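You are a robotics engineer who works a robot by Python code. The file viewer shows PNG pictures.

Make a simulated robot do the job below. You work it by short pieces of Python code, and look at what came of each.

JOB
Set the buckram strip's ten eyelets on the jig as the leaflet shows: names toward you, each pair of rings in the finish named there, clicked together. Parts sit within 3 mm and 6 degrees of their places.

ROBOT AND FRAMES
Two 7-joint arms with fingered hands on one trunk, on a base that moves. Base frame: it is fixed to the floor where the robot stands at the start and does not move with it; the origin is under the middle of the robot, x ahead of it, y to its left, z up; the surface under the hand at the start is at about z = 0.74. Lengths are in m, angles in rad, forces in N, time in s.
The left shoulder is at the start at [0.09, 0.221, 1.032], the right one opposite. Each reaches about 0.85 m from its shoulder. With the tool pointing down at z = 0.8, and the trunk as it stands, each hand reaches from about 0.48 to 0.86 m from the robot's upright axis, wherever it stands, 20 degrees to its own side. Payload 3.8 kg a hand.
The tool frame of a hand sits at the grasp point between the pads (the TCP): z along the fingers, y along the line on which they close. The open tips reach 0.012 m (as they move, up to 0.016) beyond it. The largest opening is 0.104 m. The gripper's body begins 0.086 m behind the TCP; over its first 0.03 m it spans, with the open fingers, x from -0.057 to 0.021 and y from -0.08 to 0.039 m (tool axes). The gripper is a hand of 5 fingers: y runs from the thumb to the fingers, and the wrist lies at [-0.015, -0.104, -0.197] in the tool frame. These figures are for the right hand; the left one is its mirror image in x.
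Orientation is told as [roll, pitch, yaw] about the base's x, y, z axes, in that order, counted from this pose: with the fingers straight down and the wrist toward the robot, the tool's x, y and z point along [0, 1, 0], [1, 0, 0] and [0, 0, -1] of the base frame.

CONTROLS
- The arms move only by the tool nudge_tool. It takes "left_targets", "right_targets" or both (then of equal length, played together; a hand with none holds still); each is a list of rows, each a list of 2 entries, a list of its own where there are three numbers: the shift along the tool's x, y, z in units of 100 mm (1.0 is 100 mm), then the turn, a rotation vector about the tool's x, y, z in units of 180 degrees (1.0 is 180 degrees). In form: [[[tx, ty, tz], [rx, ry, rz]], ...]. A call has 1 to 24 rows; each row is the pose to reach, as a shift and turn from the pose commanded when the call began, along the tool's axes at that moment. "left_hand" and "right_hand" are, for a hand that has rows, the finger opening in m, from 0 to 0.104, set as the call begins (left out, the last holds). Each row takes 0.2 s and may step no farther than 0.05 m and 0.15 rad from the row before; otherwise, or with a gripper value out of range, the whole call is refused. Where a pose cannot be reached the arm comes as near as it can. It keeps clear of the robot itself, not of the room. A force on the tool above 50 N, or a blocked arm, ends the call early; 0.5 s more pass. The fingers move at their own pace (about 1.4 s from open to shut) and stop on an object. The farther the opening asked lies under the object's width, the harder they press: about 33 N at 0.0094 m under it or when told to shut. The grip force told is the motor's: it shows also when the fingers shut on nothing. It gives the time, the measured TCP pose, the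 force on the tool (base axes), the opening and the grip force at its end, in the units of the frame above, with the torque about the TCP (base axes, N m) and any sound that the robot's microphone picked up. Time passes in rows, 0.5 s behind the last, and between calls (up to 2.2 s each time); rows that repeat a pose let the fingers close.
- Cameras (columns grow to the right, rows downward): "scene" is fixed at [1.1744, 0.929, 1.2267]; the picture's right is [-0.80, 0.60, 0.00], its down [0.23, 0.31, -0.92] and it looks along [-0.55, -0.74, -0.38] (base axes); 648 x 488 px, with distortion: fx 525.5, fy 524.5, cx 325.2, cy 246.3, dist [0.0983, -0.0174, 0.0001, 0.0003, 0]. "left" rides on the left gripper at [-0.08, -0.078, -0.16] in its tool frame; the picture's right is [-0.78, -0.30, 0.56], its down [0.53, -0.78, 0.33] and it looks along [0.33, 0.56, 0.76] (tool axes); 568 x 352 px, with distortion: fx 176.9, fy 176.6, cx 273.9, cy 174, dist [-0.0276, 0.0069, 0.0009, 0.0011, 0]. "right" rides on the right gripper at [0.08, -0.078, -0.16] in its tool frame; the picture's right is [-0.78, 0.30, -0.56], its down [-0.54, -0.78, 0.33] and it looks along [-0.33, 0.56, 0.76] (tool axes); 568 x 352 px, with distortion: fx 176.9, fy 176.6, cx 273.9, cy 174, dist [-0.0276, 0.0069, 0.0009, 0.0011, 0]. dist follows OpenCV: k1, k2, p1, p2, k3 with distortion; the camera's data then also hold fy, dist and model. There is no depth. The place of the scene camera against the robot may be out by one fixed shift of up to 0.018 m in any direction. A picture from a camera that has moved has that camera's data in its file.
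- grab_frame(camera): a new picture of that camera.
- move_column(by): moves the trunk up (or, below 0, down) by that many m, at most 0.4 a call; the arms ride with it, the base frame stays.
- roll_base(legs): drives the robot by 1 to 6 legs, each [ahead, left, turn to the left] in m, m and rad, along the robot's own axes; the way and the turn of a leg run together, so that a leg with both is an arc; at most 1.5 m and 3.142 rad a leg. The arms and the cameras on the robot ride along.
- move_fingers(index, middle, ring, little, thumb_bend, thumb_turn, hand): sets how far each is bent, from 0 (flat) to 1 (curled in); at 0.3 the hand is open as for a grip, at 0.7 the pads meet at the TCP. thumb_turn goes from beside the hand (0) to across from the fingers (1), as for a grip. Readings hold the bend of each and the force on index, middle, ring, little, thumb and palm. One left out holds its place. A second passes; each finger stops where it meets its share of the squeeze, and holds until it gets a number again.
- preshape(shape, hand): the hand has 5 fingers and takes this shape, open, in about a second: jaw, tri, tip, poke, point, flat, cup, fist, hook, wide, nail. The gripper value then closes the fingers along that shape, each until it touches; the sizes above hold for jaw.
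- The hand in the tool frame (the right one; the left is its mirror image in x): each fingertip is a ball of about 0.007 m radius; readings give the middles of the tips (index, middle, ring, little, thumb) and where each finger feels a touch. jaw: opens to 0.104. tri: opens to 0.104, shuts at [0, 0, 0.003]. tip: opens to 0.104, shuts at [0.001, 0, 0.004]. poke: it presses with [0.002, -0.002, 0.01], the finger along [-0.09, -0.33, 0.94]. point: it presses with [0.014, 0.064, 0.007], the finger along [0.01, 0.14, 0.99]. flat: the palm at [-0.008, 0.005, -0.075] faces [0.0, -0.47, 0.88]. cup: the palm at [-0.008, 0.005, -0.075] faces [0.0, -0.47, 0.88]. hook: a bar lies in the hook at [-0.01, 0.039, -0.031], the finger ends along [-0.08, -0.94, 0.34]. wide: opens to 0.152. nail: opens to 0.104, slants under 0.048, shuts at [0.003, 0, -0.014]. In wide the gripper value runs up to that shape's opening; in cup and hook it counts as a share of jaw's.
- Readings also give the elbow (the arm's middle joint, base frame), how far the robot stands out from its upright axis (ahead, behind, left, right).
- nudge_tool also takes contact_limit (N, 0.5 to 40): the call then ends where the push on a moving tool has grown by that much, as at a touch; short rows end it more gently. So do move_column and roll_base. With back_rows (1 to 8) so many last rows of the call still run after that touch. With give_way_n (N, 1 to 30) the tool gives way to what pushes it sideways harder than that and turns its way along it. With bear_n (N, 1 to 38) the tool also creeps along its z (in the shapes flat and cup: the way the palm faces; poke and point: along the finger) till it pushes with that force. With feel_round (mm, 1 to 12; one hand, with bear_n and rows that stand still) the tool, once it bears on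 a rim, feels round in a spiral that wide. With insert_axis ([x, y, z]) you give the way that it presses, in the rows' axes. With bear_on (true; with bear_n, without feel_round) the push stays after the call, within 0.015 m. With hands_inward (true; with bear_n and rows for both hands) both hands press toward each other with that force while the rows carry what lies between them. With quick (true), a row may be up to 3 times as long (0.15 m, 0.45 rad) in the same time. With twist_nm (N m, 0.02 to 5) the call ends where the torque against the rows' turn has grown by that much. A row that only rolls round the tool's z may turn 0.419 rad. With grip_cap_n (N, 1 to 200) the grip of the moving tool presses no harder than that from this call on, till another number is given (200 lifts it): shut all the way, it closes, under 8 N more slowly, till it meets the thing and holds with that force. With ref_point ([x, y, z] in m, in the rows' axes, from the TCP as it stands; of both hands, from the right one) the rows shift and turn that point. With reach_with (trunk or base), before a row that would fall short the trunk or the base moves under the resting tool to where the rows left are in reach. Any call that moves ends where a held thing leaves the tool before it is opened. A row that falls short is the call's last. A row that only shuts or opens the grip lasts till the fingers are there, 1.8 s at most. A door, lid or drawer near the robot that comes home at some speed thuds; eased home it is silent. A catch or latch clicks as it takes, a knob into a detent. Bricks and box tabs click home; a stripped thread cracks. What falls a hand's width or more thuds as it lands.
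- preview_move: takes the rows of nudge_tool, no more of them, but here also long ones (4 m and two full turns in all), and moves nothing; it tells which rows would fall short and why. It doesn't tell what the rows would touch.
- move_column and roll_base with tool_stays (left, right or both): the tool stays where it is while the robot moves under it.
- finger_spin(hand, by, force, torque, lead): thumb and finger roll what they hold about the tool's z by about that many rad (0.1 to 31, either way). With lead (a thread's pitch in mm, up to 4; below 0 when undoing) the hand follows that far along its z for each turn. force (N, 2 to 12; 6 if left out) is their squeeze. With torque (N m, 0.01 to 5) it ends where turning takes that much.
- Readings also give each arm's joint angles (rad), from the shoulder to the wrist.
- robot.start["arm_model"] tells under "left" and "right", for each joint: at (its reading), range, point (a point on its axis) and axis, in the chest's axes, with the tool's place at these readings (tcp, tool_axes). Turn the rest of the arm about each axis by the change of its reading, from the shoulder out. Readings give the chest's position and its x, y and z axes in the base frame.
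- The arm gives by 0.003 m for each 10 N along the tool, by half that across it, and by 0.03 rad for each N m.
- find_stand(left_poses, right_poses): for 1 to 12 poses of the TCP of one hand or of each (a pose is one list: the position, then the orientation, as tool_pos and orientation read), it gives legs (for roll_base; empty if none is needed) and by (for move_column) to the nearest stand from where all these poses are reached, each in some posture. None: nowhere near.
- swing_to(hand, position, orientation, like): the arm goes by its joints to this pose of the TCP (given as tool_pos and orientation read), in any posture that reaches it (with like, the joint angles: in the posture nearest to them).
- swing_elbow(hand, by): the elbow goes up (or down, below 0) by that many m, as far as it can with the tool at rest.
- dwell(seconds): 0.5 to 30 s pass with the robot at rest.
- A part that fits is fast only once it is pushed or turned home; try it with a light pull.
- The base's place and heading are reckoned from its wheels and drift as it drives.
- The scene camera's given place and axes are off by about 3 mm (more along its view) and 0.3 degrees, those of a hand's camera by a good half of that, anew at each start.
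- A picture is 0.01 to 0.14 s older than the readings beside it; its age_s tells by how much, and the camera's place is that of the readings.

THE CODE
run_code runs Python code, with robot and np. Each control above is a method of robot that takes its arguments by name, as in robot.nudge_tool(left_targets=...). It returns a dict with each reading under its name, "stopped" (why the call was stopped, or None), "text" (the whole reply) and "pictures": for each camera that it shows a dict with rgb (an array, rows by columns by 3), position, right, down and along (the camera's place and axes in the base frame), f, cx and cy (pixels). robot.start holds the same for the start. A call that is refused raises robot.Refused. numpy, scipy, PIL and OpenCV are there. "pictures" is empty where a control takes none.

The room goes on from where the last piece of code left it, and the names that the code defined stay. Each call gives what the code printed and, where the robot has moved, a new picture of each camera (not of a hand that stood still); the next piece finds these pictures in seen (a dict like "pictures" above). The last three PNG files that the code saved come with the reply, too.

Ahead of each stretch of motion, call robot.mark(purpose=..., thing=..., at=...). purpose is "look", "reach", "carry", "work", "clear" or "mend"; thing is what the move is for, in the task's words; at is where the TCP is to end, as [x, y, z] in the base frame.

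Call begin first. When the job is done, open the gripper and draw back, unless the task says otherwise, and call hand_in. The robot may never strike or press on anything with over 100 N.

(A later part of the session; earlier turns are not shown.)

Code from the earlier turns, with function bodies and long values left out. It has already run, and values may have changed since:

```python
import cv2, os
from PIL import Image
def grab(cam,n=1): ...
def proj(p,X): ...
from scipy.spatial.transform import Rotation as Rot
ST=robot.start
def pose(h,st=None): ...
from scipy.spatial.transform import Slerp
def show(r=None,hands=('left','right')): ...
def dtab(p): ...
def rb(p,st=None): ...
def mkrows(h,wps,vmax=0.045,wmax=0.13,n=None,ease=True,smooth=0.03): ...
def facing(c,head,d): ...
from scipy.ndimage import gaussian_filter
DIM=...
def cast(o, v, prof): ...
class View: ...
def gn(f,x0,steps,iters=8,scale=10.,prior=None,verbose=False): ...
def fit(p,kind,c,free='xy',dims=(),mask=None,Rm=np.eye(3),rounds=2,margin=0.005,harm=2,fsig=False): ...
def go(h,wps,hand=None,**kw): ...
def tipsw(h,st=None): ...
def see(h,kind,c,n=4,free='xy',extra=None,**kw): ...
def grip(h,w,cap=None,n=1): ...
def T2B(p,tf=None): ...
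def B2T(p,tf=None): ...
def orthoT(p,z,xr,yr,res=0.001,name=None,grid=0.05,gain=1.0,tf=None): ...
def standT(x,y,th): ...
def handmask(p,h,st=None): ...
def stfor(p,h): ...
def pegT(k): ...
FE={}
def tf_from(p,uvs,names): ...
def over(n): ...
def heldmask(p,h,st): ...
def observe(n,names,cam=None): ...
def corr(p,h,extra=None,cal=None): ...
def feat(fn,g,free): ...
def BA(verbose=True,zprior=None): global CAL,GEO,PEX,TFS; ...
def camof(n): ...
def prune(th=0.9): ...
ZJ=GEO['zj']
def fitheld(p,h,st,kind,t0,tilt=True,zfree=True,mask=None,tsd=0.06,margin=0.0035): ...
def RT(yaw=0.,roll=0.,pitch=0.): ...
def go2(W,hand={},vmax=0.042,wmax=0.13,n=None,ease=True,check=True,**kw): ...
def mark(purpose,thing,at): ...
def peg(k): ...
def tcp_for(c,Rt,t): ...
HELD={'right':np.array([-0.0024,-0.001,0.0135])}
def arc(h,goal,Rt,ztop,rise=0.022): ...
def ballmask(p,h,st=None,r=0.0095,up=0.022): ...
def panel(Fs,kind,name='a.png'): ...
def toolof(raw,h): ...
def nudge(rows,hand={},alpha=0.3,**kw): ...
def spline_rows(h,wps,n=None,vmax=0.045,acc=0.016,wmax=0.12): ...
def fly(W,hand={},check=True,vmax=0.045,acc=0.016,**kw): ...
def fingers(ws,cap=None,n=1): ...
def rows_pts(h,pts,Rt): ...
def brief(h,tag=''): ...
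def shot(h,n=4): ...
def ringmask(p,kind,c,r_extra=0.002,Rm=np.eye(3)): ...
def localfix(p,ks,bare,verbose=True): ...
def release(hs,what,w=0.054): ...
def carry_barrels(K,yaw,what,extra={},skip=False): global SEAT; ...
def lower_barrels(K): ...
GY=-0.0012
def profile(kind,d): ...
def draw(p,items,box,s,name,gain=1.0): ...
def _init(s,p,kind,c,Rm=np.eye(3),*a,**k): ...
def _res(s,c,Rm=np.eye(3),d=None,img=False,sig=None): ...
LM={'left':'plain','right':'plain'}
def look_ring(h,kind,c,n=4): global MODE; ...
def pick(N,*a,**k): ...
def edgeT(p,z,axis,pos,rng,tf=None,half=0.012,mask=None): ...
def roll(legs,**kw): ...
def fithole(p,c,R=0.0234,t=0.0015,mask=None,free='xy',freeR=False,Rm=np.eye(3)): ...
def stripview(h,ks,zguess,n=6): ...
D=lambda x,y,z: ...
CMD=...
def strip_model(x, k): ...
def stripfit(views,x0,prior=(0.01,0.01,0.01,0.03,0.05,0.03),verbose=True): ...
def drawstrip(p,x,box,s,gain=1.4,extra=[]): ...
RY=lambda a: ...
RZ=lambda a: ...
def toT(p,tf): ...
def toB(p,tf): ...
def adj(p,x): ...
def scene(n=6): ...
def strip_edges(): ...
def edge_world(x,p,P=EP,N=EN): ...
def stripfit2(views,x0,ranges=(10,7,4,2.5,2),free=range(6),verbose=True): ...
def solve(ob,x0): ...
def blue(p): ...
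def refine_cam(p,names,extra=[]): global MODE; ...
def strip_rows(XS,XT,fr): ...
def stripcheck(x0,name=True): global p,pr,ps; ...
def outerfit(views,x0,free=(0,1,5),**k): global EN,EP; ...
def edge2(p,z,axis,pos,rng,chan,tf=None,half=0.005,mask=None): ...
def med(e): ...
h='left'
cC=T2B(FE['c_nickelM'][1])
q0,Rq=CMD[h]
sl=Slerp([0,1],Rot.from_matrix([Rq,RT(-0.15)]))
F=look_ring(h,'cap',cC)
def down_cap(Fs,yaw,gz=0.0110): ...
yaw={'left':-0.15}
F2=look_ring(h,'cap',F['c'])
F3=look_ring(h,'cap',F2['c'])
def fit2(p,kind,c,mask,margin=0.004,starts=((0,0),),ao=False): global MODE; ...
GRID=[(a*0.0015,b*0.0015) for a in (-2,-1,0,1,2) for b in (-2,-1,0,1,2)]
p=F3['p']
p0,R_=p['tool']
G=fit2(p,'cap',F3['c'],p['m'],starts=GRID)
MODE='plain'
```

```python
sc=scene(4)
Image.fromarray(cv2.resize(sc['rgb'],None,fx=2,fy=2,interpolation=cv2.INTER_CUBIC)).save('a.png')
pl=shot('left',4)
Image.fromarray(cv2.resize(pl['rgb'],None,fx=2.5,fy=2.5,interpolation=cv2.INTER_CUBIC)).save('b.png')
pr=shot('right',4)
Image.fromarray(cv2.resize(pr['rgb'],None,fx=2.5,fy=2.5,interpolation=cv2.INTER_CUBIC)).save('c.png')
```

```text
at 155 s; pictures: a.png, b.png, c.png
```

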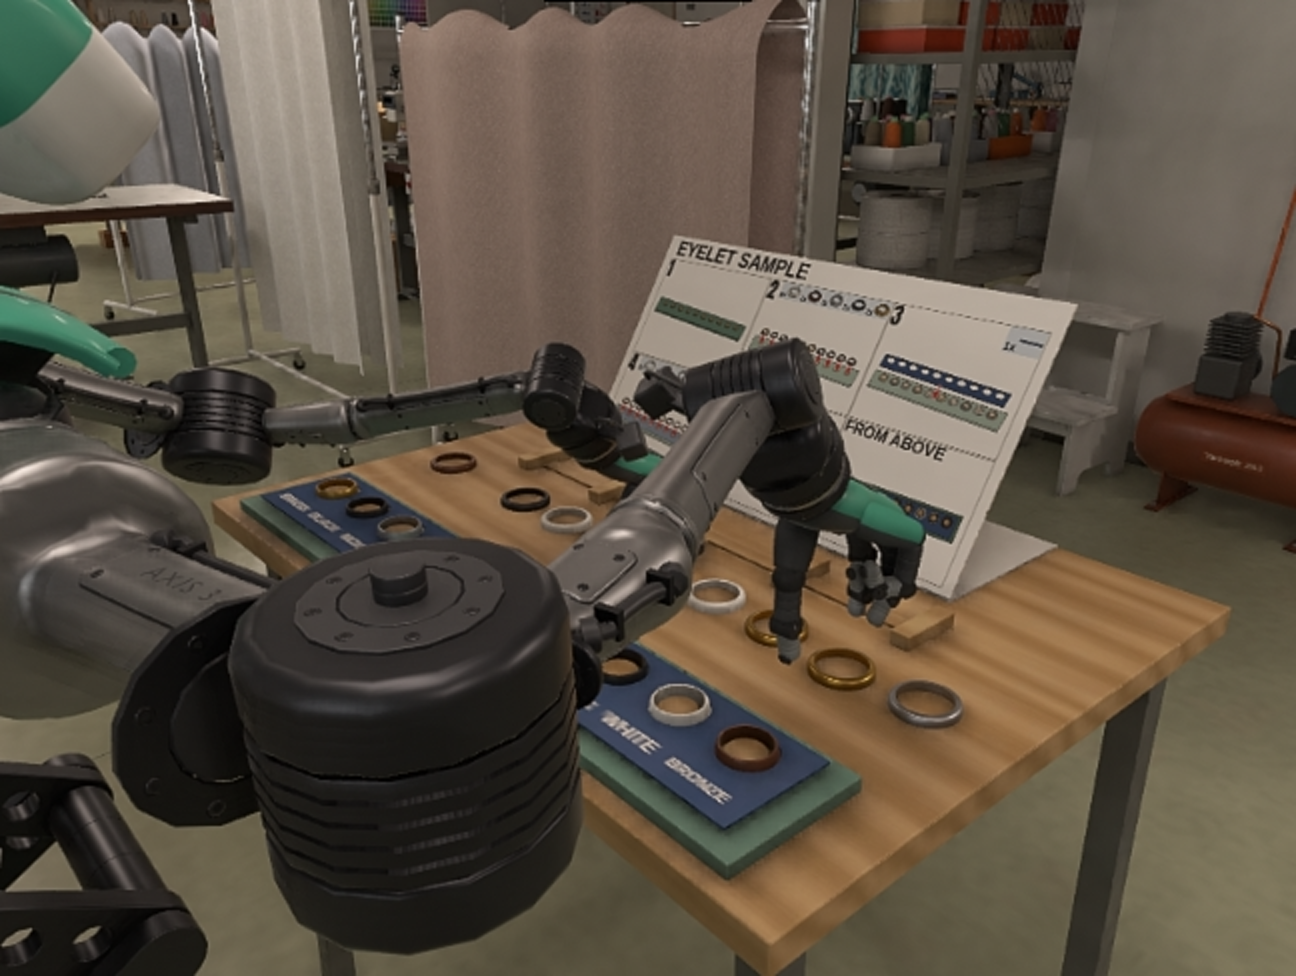

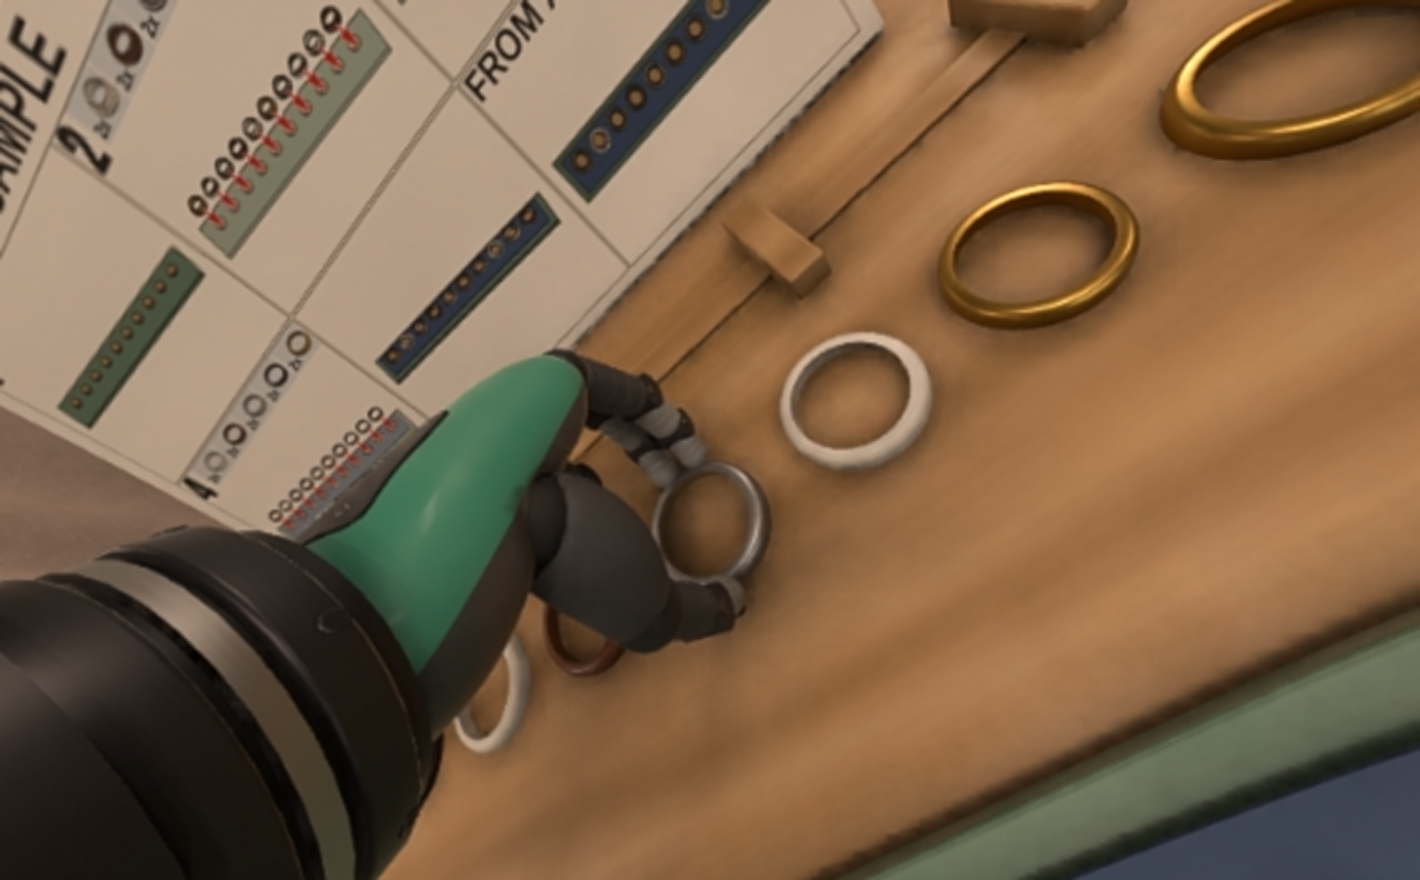

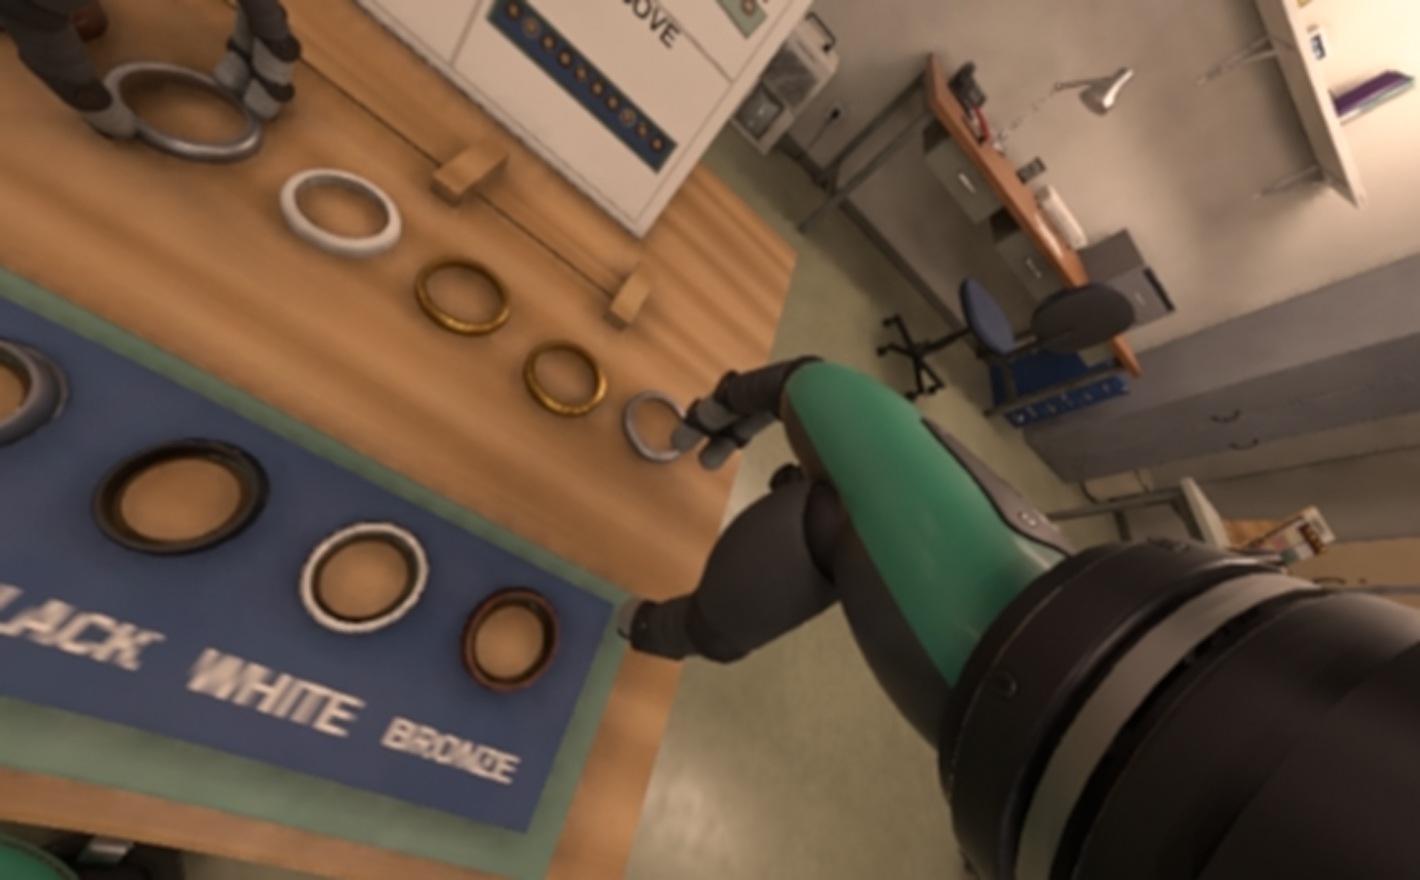

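```python
HELD['left']=np.array([-0.0003,-0.0052,0.0109])
_prof2=profile
DIM['stub']={'ro':0.0221,'ri':0.020,'H':0.0138,'zs':0.0055,'zp':0.0045,'rh':0.0232}
def profile(kind,d):
    if kind=='stub': return [(d['rh'],d['zs']),(d['rh']-0.0001,d['zs']+0.0001),(d['ro'],d['zs']+0.0002),(d['ro'],d['H']-0.0035),(d['ro']-0.0007,d['H']-0.0004),(d['ri'],d['H']),(d['ri'],d['zp']),(0.0155,0.0073)]
    return _prof2(kind,d)
import traceback
its=[]
for k in (7,8,9,10):
    for mode in ('plain',):
        MODE=mode
        F=fit(pr,'stub',peg(k),mask=pr['m'],margin=0.003,rounds=3)
        if F: print(k,mode,((B2T(F['c'])-B2T(peg(k)))*1000).round(1),round(F['e'],1),F['frac']); its.append(('stub',F['c']))
MODE='plain'
its2=[(k_,c_) for k_,c_ in its]
def draw2(p,items,box,s,name,gain=1.0):
    x0,y0,x1,y1=box
    im=cv2.resize(np.clip(p['rgb'][y0:y1,x0:x1]*float(gain),0,255).astype(np.uint8),None,fx=s,fy=s,interpolation=cv2.INTER_CUBIC)
    a=np.linspace(0,2*np.pi,40,endpoint=False)
    for it in items:
        kind,c=it[:2]; Rm=it[2] if len(it)>2 else np.eye(3); pf=profile(kind,DIM[kind])
        pf={'stub':[pf[2],pf[min(5,len(pf)-1)]],'cap':[pf[0],pf[-2],pf[-1]]}[kind]
        for j,(r,z) in enumerate(pf):
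            uv=(proj(p,np.c_[r*np.cos(a),r*np.sin(a),np.full(40,z)]@Rm.T+c)-[x0,y0]+0.5)*s-0.5
            for q in uv:
                if abs(q).max()<5000: cv2.circle(im,(int(round(q[0])),int(round(q[1]))),1,([(0,255,0),(255,255,0)] if kind=='stub' else [(0,255,255),(255,0,0),(0,0,255)])[j],-1)
    if name: Image.fromarray(im).save(name)
    return im
draw2(pr,its,(0,130,240,290),6,'a.png',1.5);
```

```text
7 plain [0.4 0.6 0. ] 2.3 0.158796385389006
8 plain [-1.4  0.4  0. ] 3.6 1.0372621494359306
9 plain [ 0. -0.  0.] 7.0 1.041101259099723
10 plain [-0.1 -0.3  0. ] 3.8 1.0487985015622414
at 155 s; pictures: a.png
```

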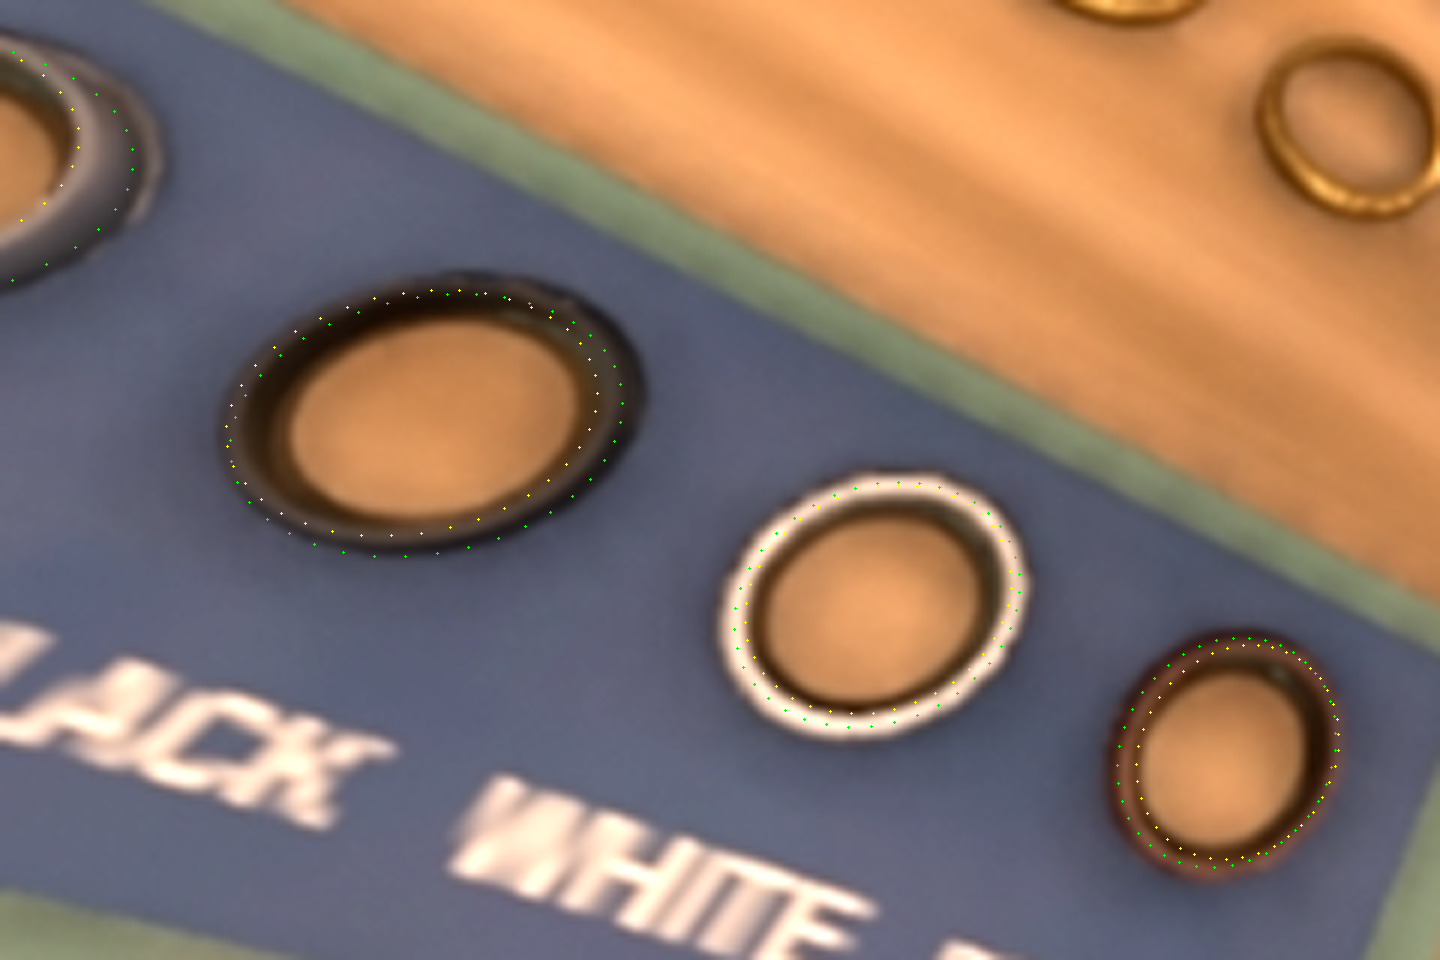

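```python
DIM['stub']['rh']=0.0248
def profile(kind,d):
    if kind=='stub': return [(d['rh'],d['zs']),(d['ro'],d['zs']),(d['ro'],d['H']-0.0035),(d['ro']-0.0007,d['H']-0.0004),(d['ri'],d['H']),(d['ri'],d['zp']),(0.0155,0.0073)]
    return _prof2(kind,d)
def draw2(p,items,box,s,name,gain=1.0):
    x0,y0,x1,y1=box
    im=cv2.resize(np.clip(p['rgb'][y0:y1,x0:x1]*float(gain),0,255).astype(np.uint8),None,fx=s,fy=s,interpolation=cv2.INTER_CUBIC)
    a=np.linspace(0,2*np.pi,40,endpoint=False)
    for it in items:
        kind,c=it[:2]; Rm=it[2] if len(it)>2 else np.eye(3); pf=profile(kind,DIM[kind])
        pf={'stub':[pf[0],pf[min(4,len(pf)-1)]],'cap':[pf[0],pf[-2],pf[-1]]}[kind]
        for j,(r,z) in enumerate(pf):
            uv=(proj(p,np.c_[r*np.cos(a),r*np.sin(a),np.full(40,z)]@Rm.T+c)-[x0,y0]+0.5)*s-0.5
            for q in uv:
                if abs(q).max()<5000: cv2.circle(im,(int(round(q[0])),int(round(q[1]))),1,([(0,255,0),(255,255,0)] if kind=='stub' else [(0,255,255),(255,0,0),(0,0,255)])[j],-1)
    if name: Image.fromarray(im).save(name)
    return im
its=[]
for k in (8,9,10):
    F=fit(pr,'stub',peg(k),mask=pr['m'],margin=0.003,rounds=3,dims=('rh','zs'))
    print(k,((B2T(F['c'])-B2T(peg(k)))*1000).round(1),round(F['e'],1),F['d'])
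    F=fit(pr,'stub',peg(k),mask=pr['m'],margin=0.003,rounds=3)
    print(k,((B2T(F['c'])-B2T(peg(k)))*1000).round(1),round(F['e'],1)); its.append(('stub',F['c']))
for k in (1,2,3,9,10):
    F=fit(sc,'stub',peg(k),margin=0.003,rounds=3)
    print('scene',k,((B2T(F['c'])-B2T(peg(k)))*1000).round(1),round(F['e'],1))
draw2(pr,its,(0,130,240,290),6,'a.png',1.5);
```

```text
8 [-1.4  0.6  0. ] 3.0 {'ro': 0.0221, 'ri': 0.02, 'H': 0.0138, 'zs': np.float64(0.006934930331701076), 'zp': 0.0045, 'rh': np.float64(0.025965284760887917)}
8 [-1.2  0.7  0. ] 3.4
9 [-0.1 -0.2  0. ] 6.8 {'ro': 0.0221, 'ri': 0.02, 'H': 0.0138, 'zs': np.float64(0.008594047502821524), 'zp': 0.0045, 'rh': np.float64(0.023533215034836193)}
9 [-0.1 -0.   0. ] 7.0
10 [0. 0. 0.] 3.6 {'ro': 0.0221, 'ri': 0.02, 'H': 0.0138, 'zs': np.float64(0.0055), 'zp': 0.0045, 'rh': np.float64(0.0248)}
10 [0. 0. 0.] 3.6
scene 1 [ 1.1 -0.4  0. ] 6.8
scene 2 [0.4 1.2 0. ] 4.9
scene 3 [ 1.9 -0.1  0. ] 6.0
scene 9 [ 1.8 -0.1  0. ] 8.2
scene 10 [1.3 0.4 0. ] 3.7
at 155 s; pictures: a.png
```

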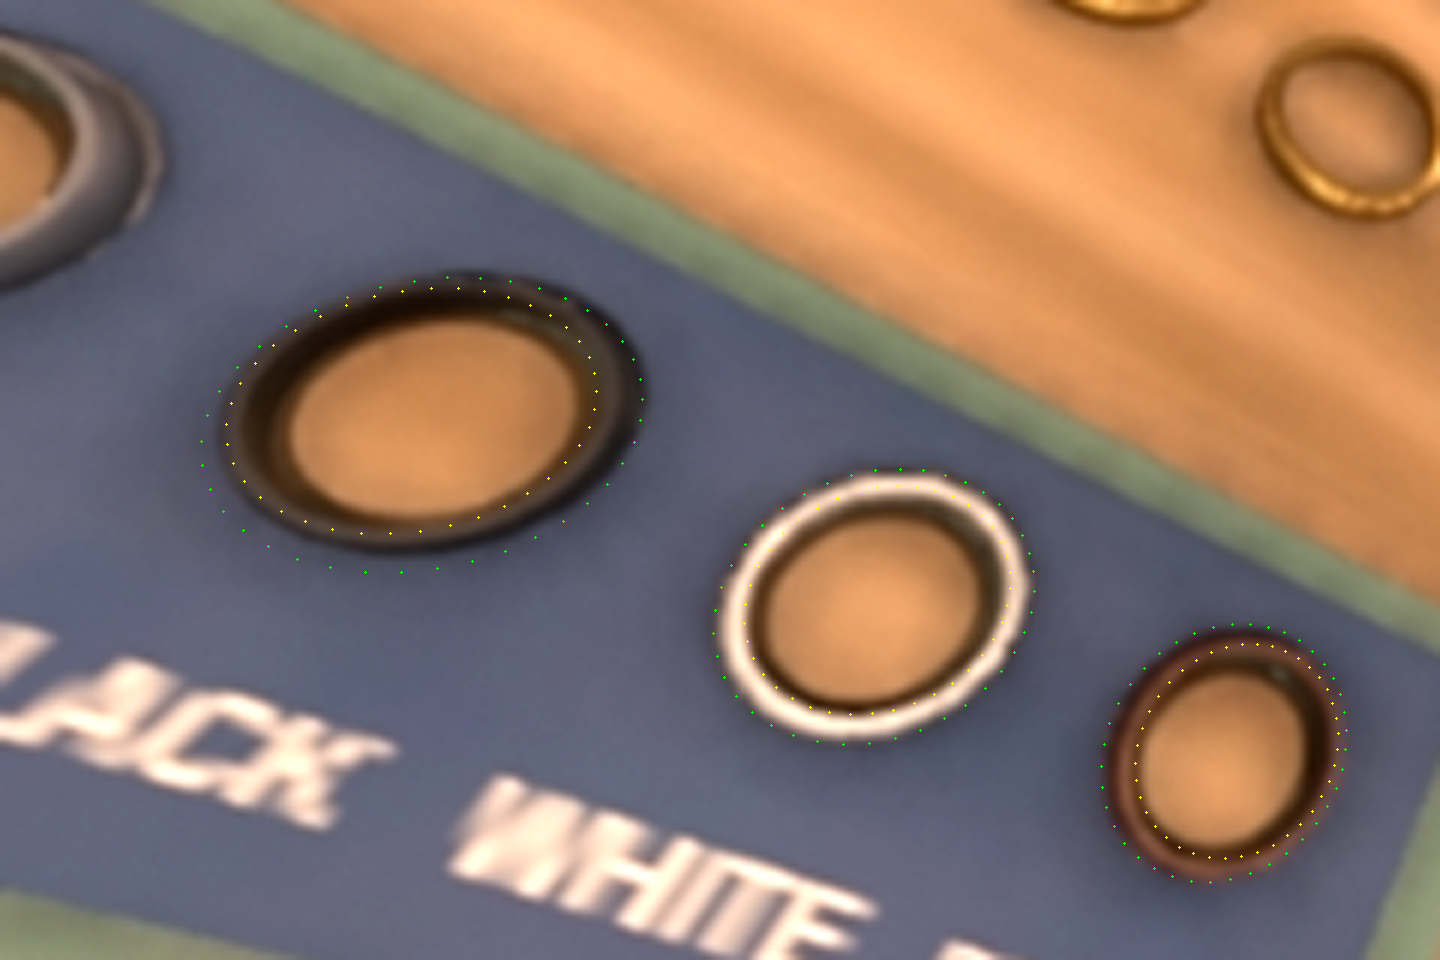

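```python
ZB=ZJ+0.0138; CAPPED=set()
def carry_caps(K,yaw,what,extra={},hov=0.008,ztop=0.806):
    W={}
    for h,k in K.items():
        c=peg(k).copy(); c[2]=ZB+hov
        W[h]=arc(h,tcp_for(c,RT(yaw[h]),HELD[h]),RT(yaw[h]),ztop,rise=0.04)
    mark('carry',what,W[list(K)[-1]][-1][0]-[0,0,hov+0.006]); W.update(extra); fly(W,acc=0.013)
    for h in K: brief(h); print('   tips',ST[h+'_fingertips'][:2],ST[h+'_fingertips'][4],'touch',ST.get(h+'_touch'))
yaw={'left':-0.15}
carry_caps({'left':3},yaw,'nickel cap onto the barrel at NICKEL')
pl=shot('left',5)
p0,R_=pl['tool']
its=[('stub',peg(k)) for k in (2,3,4,5)]+[('cap',p0+R_@HELD['left'])]
im1=draw2(pl,its,(220,120,380,280),6,None,1.5); im0=draw2(pl,[],(220,120,380,280),6,None,1.5)
Image.fromarray(np.hstack([im0,im1])).save('a.png')
```

```text
t 157.5 left [0.8369, -0.0198, 0.785] F [-1.3, 0.3, 0.3] gap 0.0481 grip 5.6 ff [2.5, 1.5, 0.0, 0.1, 4.1, 0.0] elb z 0.9035
    | left_touch: [[-0.008, 0.0227, 0.0055], [0.0071, 0.0234, 0.0062], -, -, [-0.0001, -0.0305, 0.0047]]
   tips [[-0.0083, 0.0292, 0.0045], [0.0084, 0.0277, 0.0027]] [-0.0007, -0.036, 0.0025] touch [[-0.008, 0.0227, 0.0055], [0.0071, 0.0234, 0.0062], None, None, [-0.0001, -0.0305, 0.0047]]
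at 158 s; pictures: scene, left, a.png
```

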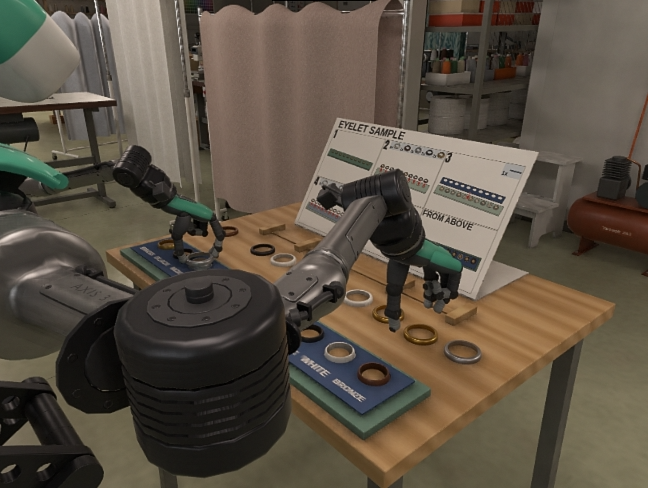

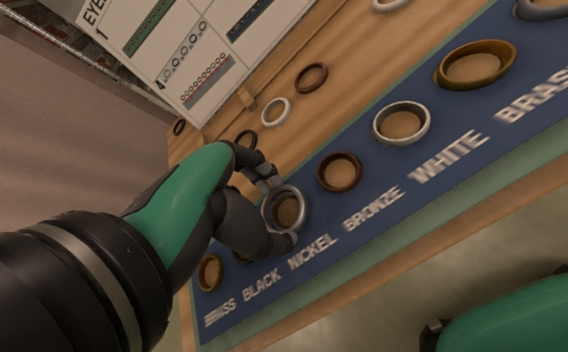

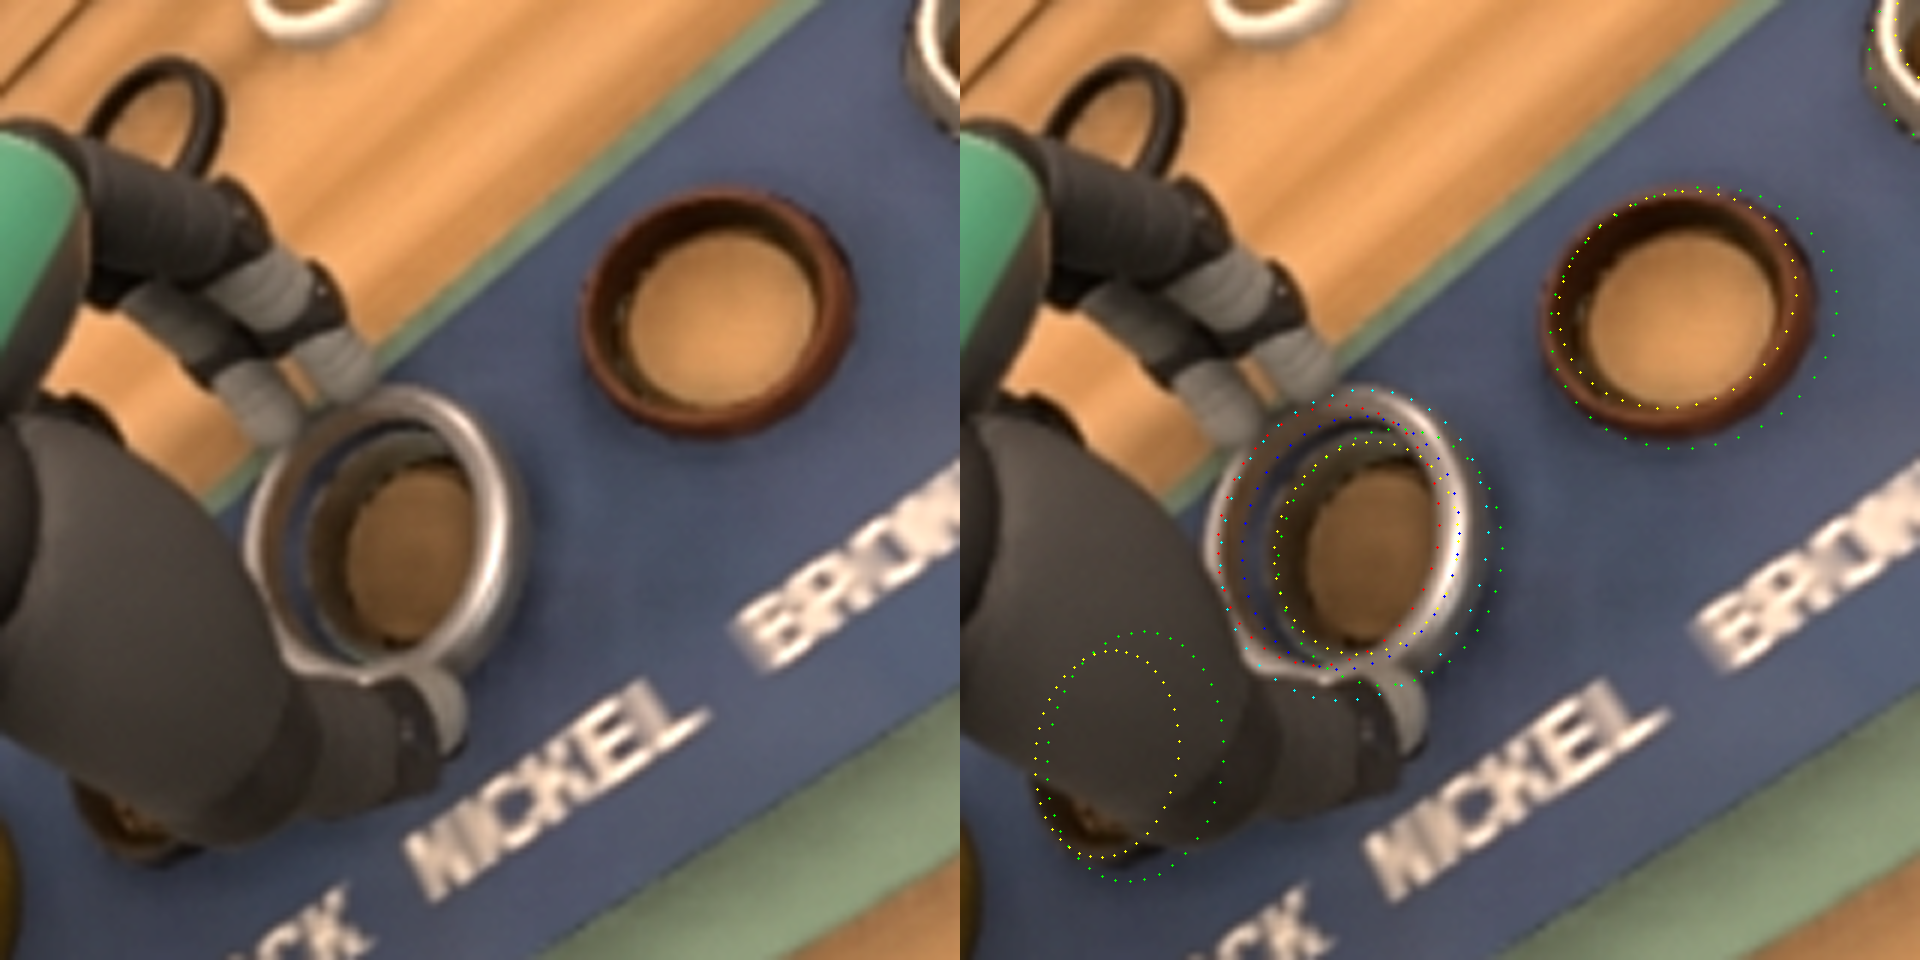

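```python
its=[]
for k in (1,4,5,6):
    F=fit(pl,'stub',peg(k),mask=pl['m'],margin=0.003,rounds=3)
    print(k,((B2T(F['c'])-B2T(peg(k)))*1000).round(1),round(F['e'],1),round(F['frac'],2)); its.append(('stub',F['c']))
p0,R_=pl['tool']
def stubmask(p,c,r=0.0225):
    a=np.linspace(0,2*np.pi,30); pts=np.c_[r*np.cos(a),r*np.sin(a),np.full(30,0.0138)]+c
    m=np.zeros(p['rgb'].shape[:2],np.uint8); cv2.fillConvexPoly(m,cv2.convexHull(np.round(proj(p,pts)).astype(np.int32)),1); return m>0
ims=[]
for tilt,zf in ((False,False),(True,False),(True,True)):
    G=fitheld(pl,'left',pl['st'],'cap',HELD['left'],tilt,zf,mask=pl['m']|stubmask(pl,peg(3)),margin=0.003)
    print(tilt,zf,(G['t']*1000).round(1),G['tilt'].round(3),round(G['e'],2))
    ims.append(draw2(pl,[('cap',G['c'],G['Rm'])],(252,175,322,245),9,None,1.5))
Image.fromarray(np.hstack(ims)).save('a.png')
sc=scene(8)
im0=draw2(sc,[],(170,225,240,280),12,None,1.6); im1=draw2(sc,[('cap',p0+R_@HELD['left']),('stub',peg(3))],(170,225,240,280),12,None,1.6)
Image.fromarray(np.hstack([im0,im1])).save('b.png')
print(B2T(p0),B2T(p0+R_@HELD['left']),B2T(CMD['left'][0]))
```

```text
1 [2.1 1.1 0. ] 2.7 1.02
4 [-0.1  1.5  0. ] 3.1 1.04
5 [-0.1  0.7  0. ] 6.7 1.03
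6 [-0.6  1.   0. ] 4.4 1.03
False False [-0.1 -5.2 10.9] [0. 0.] 3.89
True False [ 0.3 -4.7 10.9] [ 0.058 -0.01 ] 3.41
True True [-0.2 -5.  10.8] [-0.01  -0.024] 3.76
[0.0051 0.1794 0.7864] [-0.      0.1799  0.7755] [0.0051 0.1794 0.7869]
at 158 s; pictures: a.png, b.png
```

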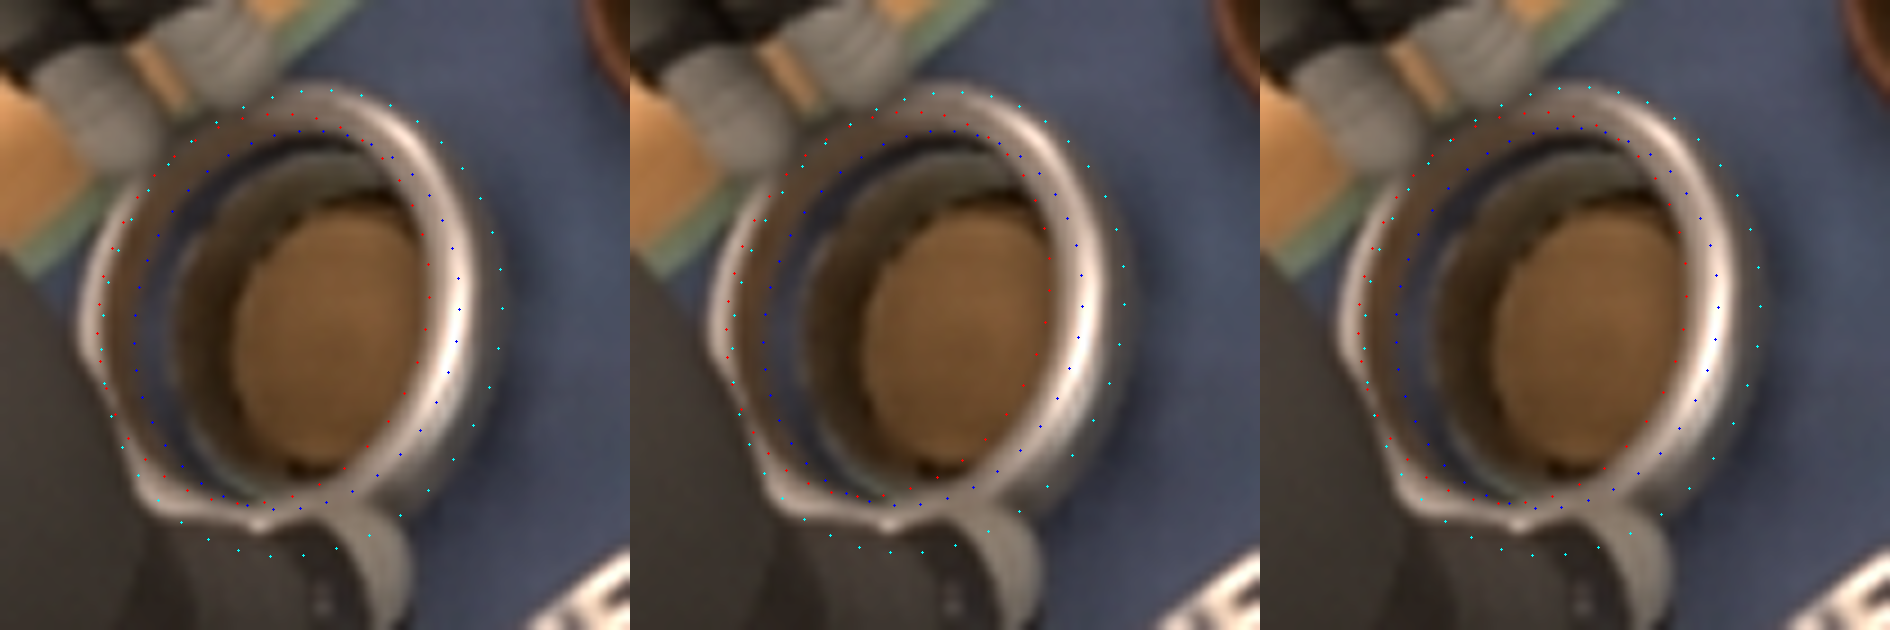

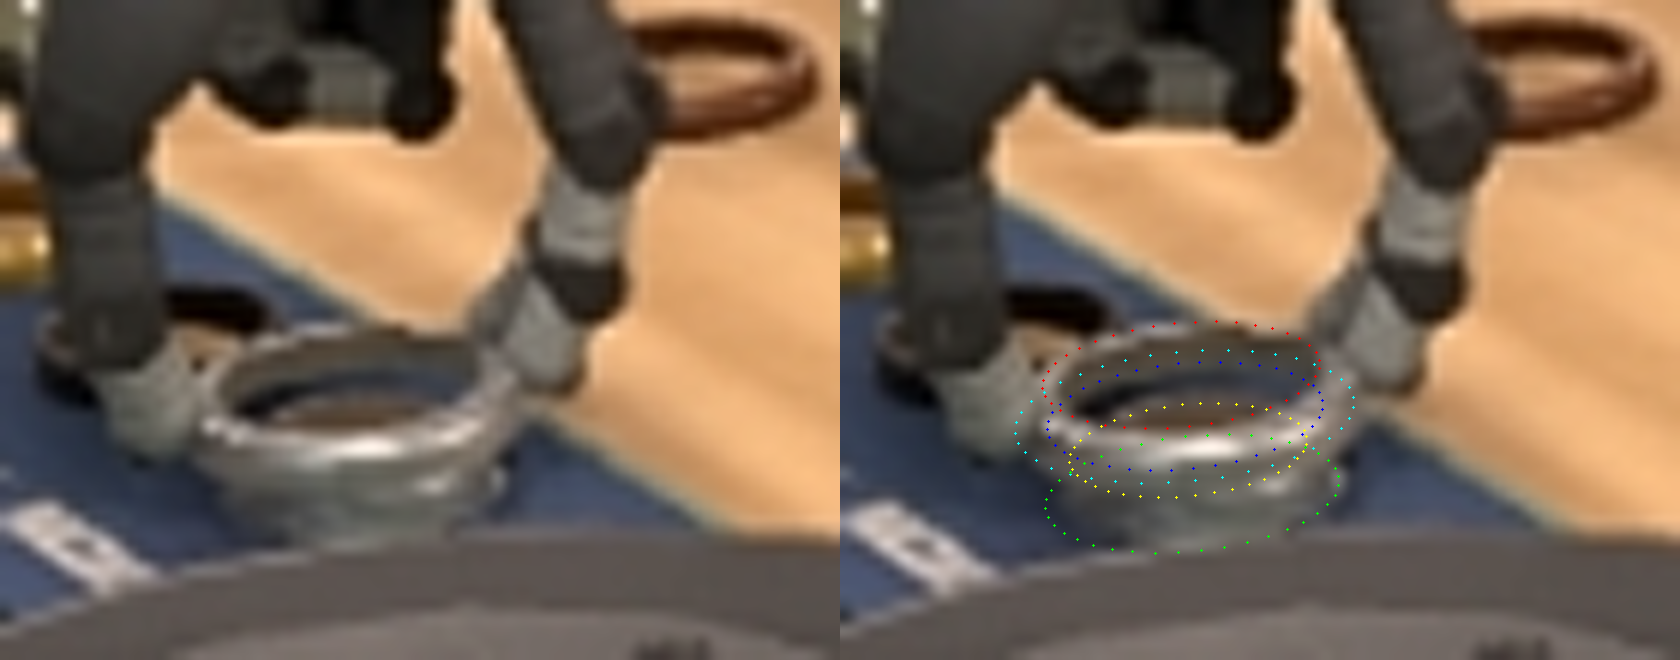

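```python
base=CMD['left'][0]+D(0,0.0008,0); R0=RT(-0.15)
zs=[0.7835,0.780,0.777,0.7745,0.7725,0.771,0.7695]
nudge({'left':rows_pts('left',[np.r_[base[:2],z] for z in zs],R0)},contact_limit=4)
brief('left'); print(B2T(pose('left')[0]),ST['left_torque'],ST['left_fingertips'])
def views(h,k,name='a.png',sbox=None):
    p=shot(h,5); p0,R_=p['tool']; box=(250,170,325,250) if h=='left' else (223,170,298,250)
    a=draw2(p,[],box,8,None,1.5); b=draw2(p,[('cap',p0+R_@HELD[h])],box,8,None,1.5)
    s=scene(8); u=proj(s,peg(k)[None]+[0,0,0.015])[0].astype(int); w=32 if k<6 else 48
    c=draw2(s,[],(u[0]-w,u[1]-w,u[0]+w,u[1]+w),10,None,1.6); c=cv2.resize(c,(640,640),interpolation=cv2.INTER_AREA)
    Image.fromarray(np.hstack([a,b,c])).save(name); return p,s
pl,sc=views('left',3)
```

```text
STOP: stopped in row 7 (left hand): the force on the tool changed by as much as was asked; the commanded pose now lies on the row's line, as far along as the tool got
 t 159.6 left [0.8351, -0.0204, 0.7737] F [0.3, -0.1, -0.1] gap 0.0481 grip 4.7 ff [2.5, 1.4, 0.1, 0.0, 3.8, 0.0] elb z 0.9025
    | left_touch: [[-0.0078, 0.0238, 0.006], [0.0069, 0.0226, 0.0057], -, -, [-0.0001, -0.0303, 0.0056]]
    | heard: snap
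    | stopped in row 7 (left hand): the force on the tool changed by as much as was asked; the commanded pose now lies on the row's line, as far along as the tool got
[0.0068 0.1796 0.7737] [0.03, 0.01, 0.03] [[-0.0094, 0.0278, 0.0032], [0.0084, 0.0277, 0.0027], [0.025, -0.0056, -0.0614], [0.0362, -0.0072, -0.0663], [0.001, -0.0359, 0.0028]]
at 160 s; pictures: scene, left, a.png
```

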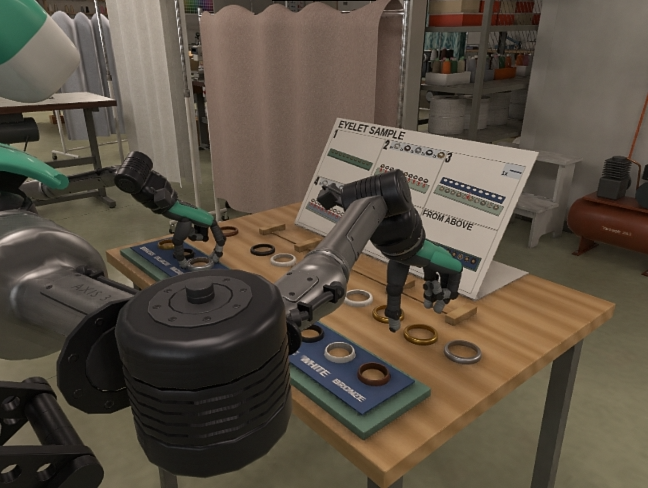

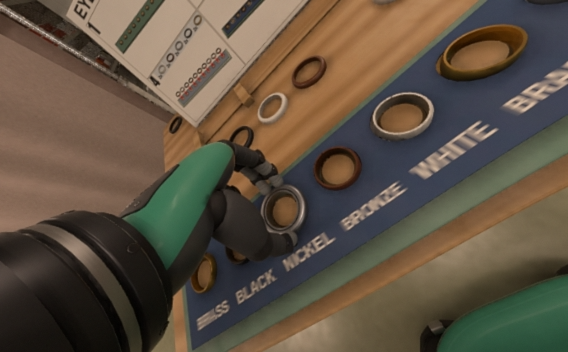

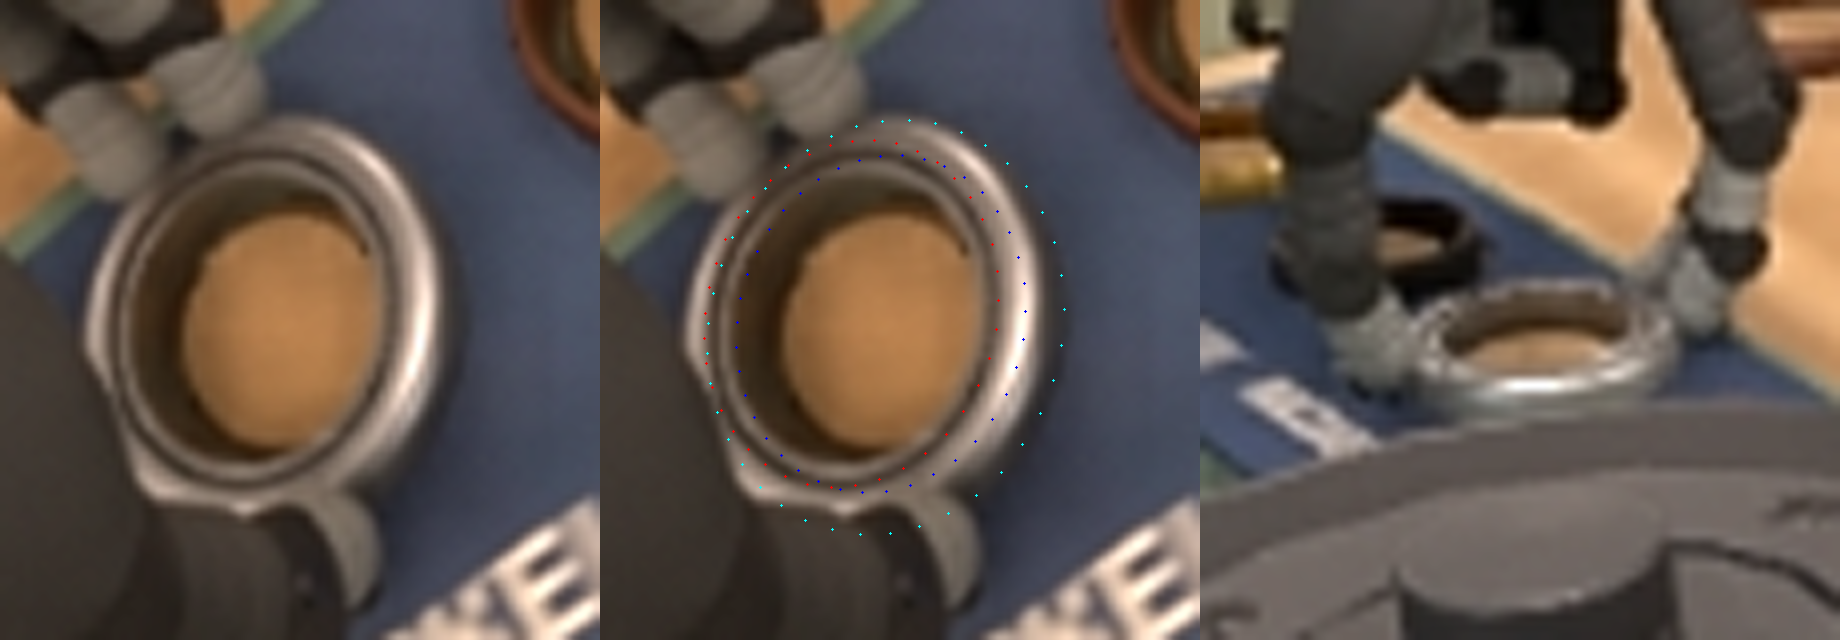

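```python
pl_seat,sc_seat=pl,sc
seat=CMD['left'][0].copy(); seat[:2]=0.5*(seat[:2]+base[:2]); print(B2T(seat),B2T(pl['tool'][0]))
mark('work','nickel cap: light pull to check the click',seat+[0,0,0.003])
nudge({'left':rows_pts('left',[seat+[0,0,z] for z in (0.0018,0.0035)],R0)},contact_limit=3)
brief('left'); print(B2T(pose('left')[0]),ST['left_torque'],ST.get('left_mean force'))
pl,sc=views('left',3)
def blink(a,b,box,s,name):
    Image.fromarray(np.hstack([draw2(a,[],box,s,None,1.6),draw2(b,[],box,s,None,1.6)])).save(name)
blink(sc_seat,sc,(110,225,240,305),7,'b.png')
```

```text
[0.0059 0.1799 0.7737] [0.0068 0.1796 0.7738]
 t 160.3 left [0.8371, -0.02, 0.7753] F [-0.1, -0.5, -0.8] gap 0.0481 grip 4.6 ff [2.4, 1.4, 0.0, 0.0, 3.7, 0.0] elb z 0.9038
    | left_touch: [[-0.008, 0.023, 0.0066], [0.0073, 0.0234, 0.0059], -, -, [0.0002, -0.03, 0.005]]
[0.0047 0.1794 0.7753] [0.0, -0.02, -0.01] None
at 160 s; pictures: scene, a.png, b.png
```

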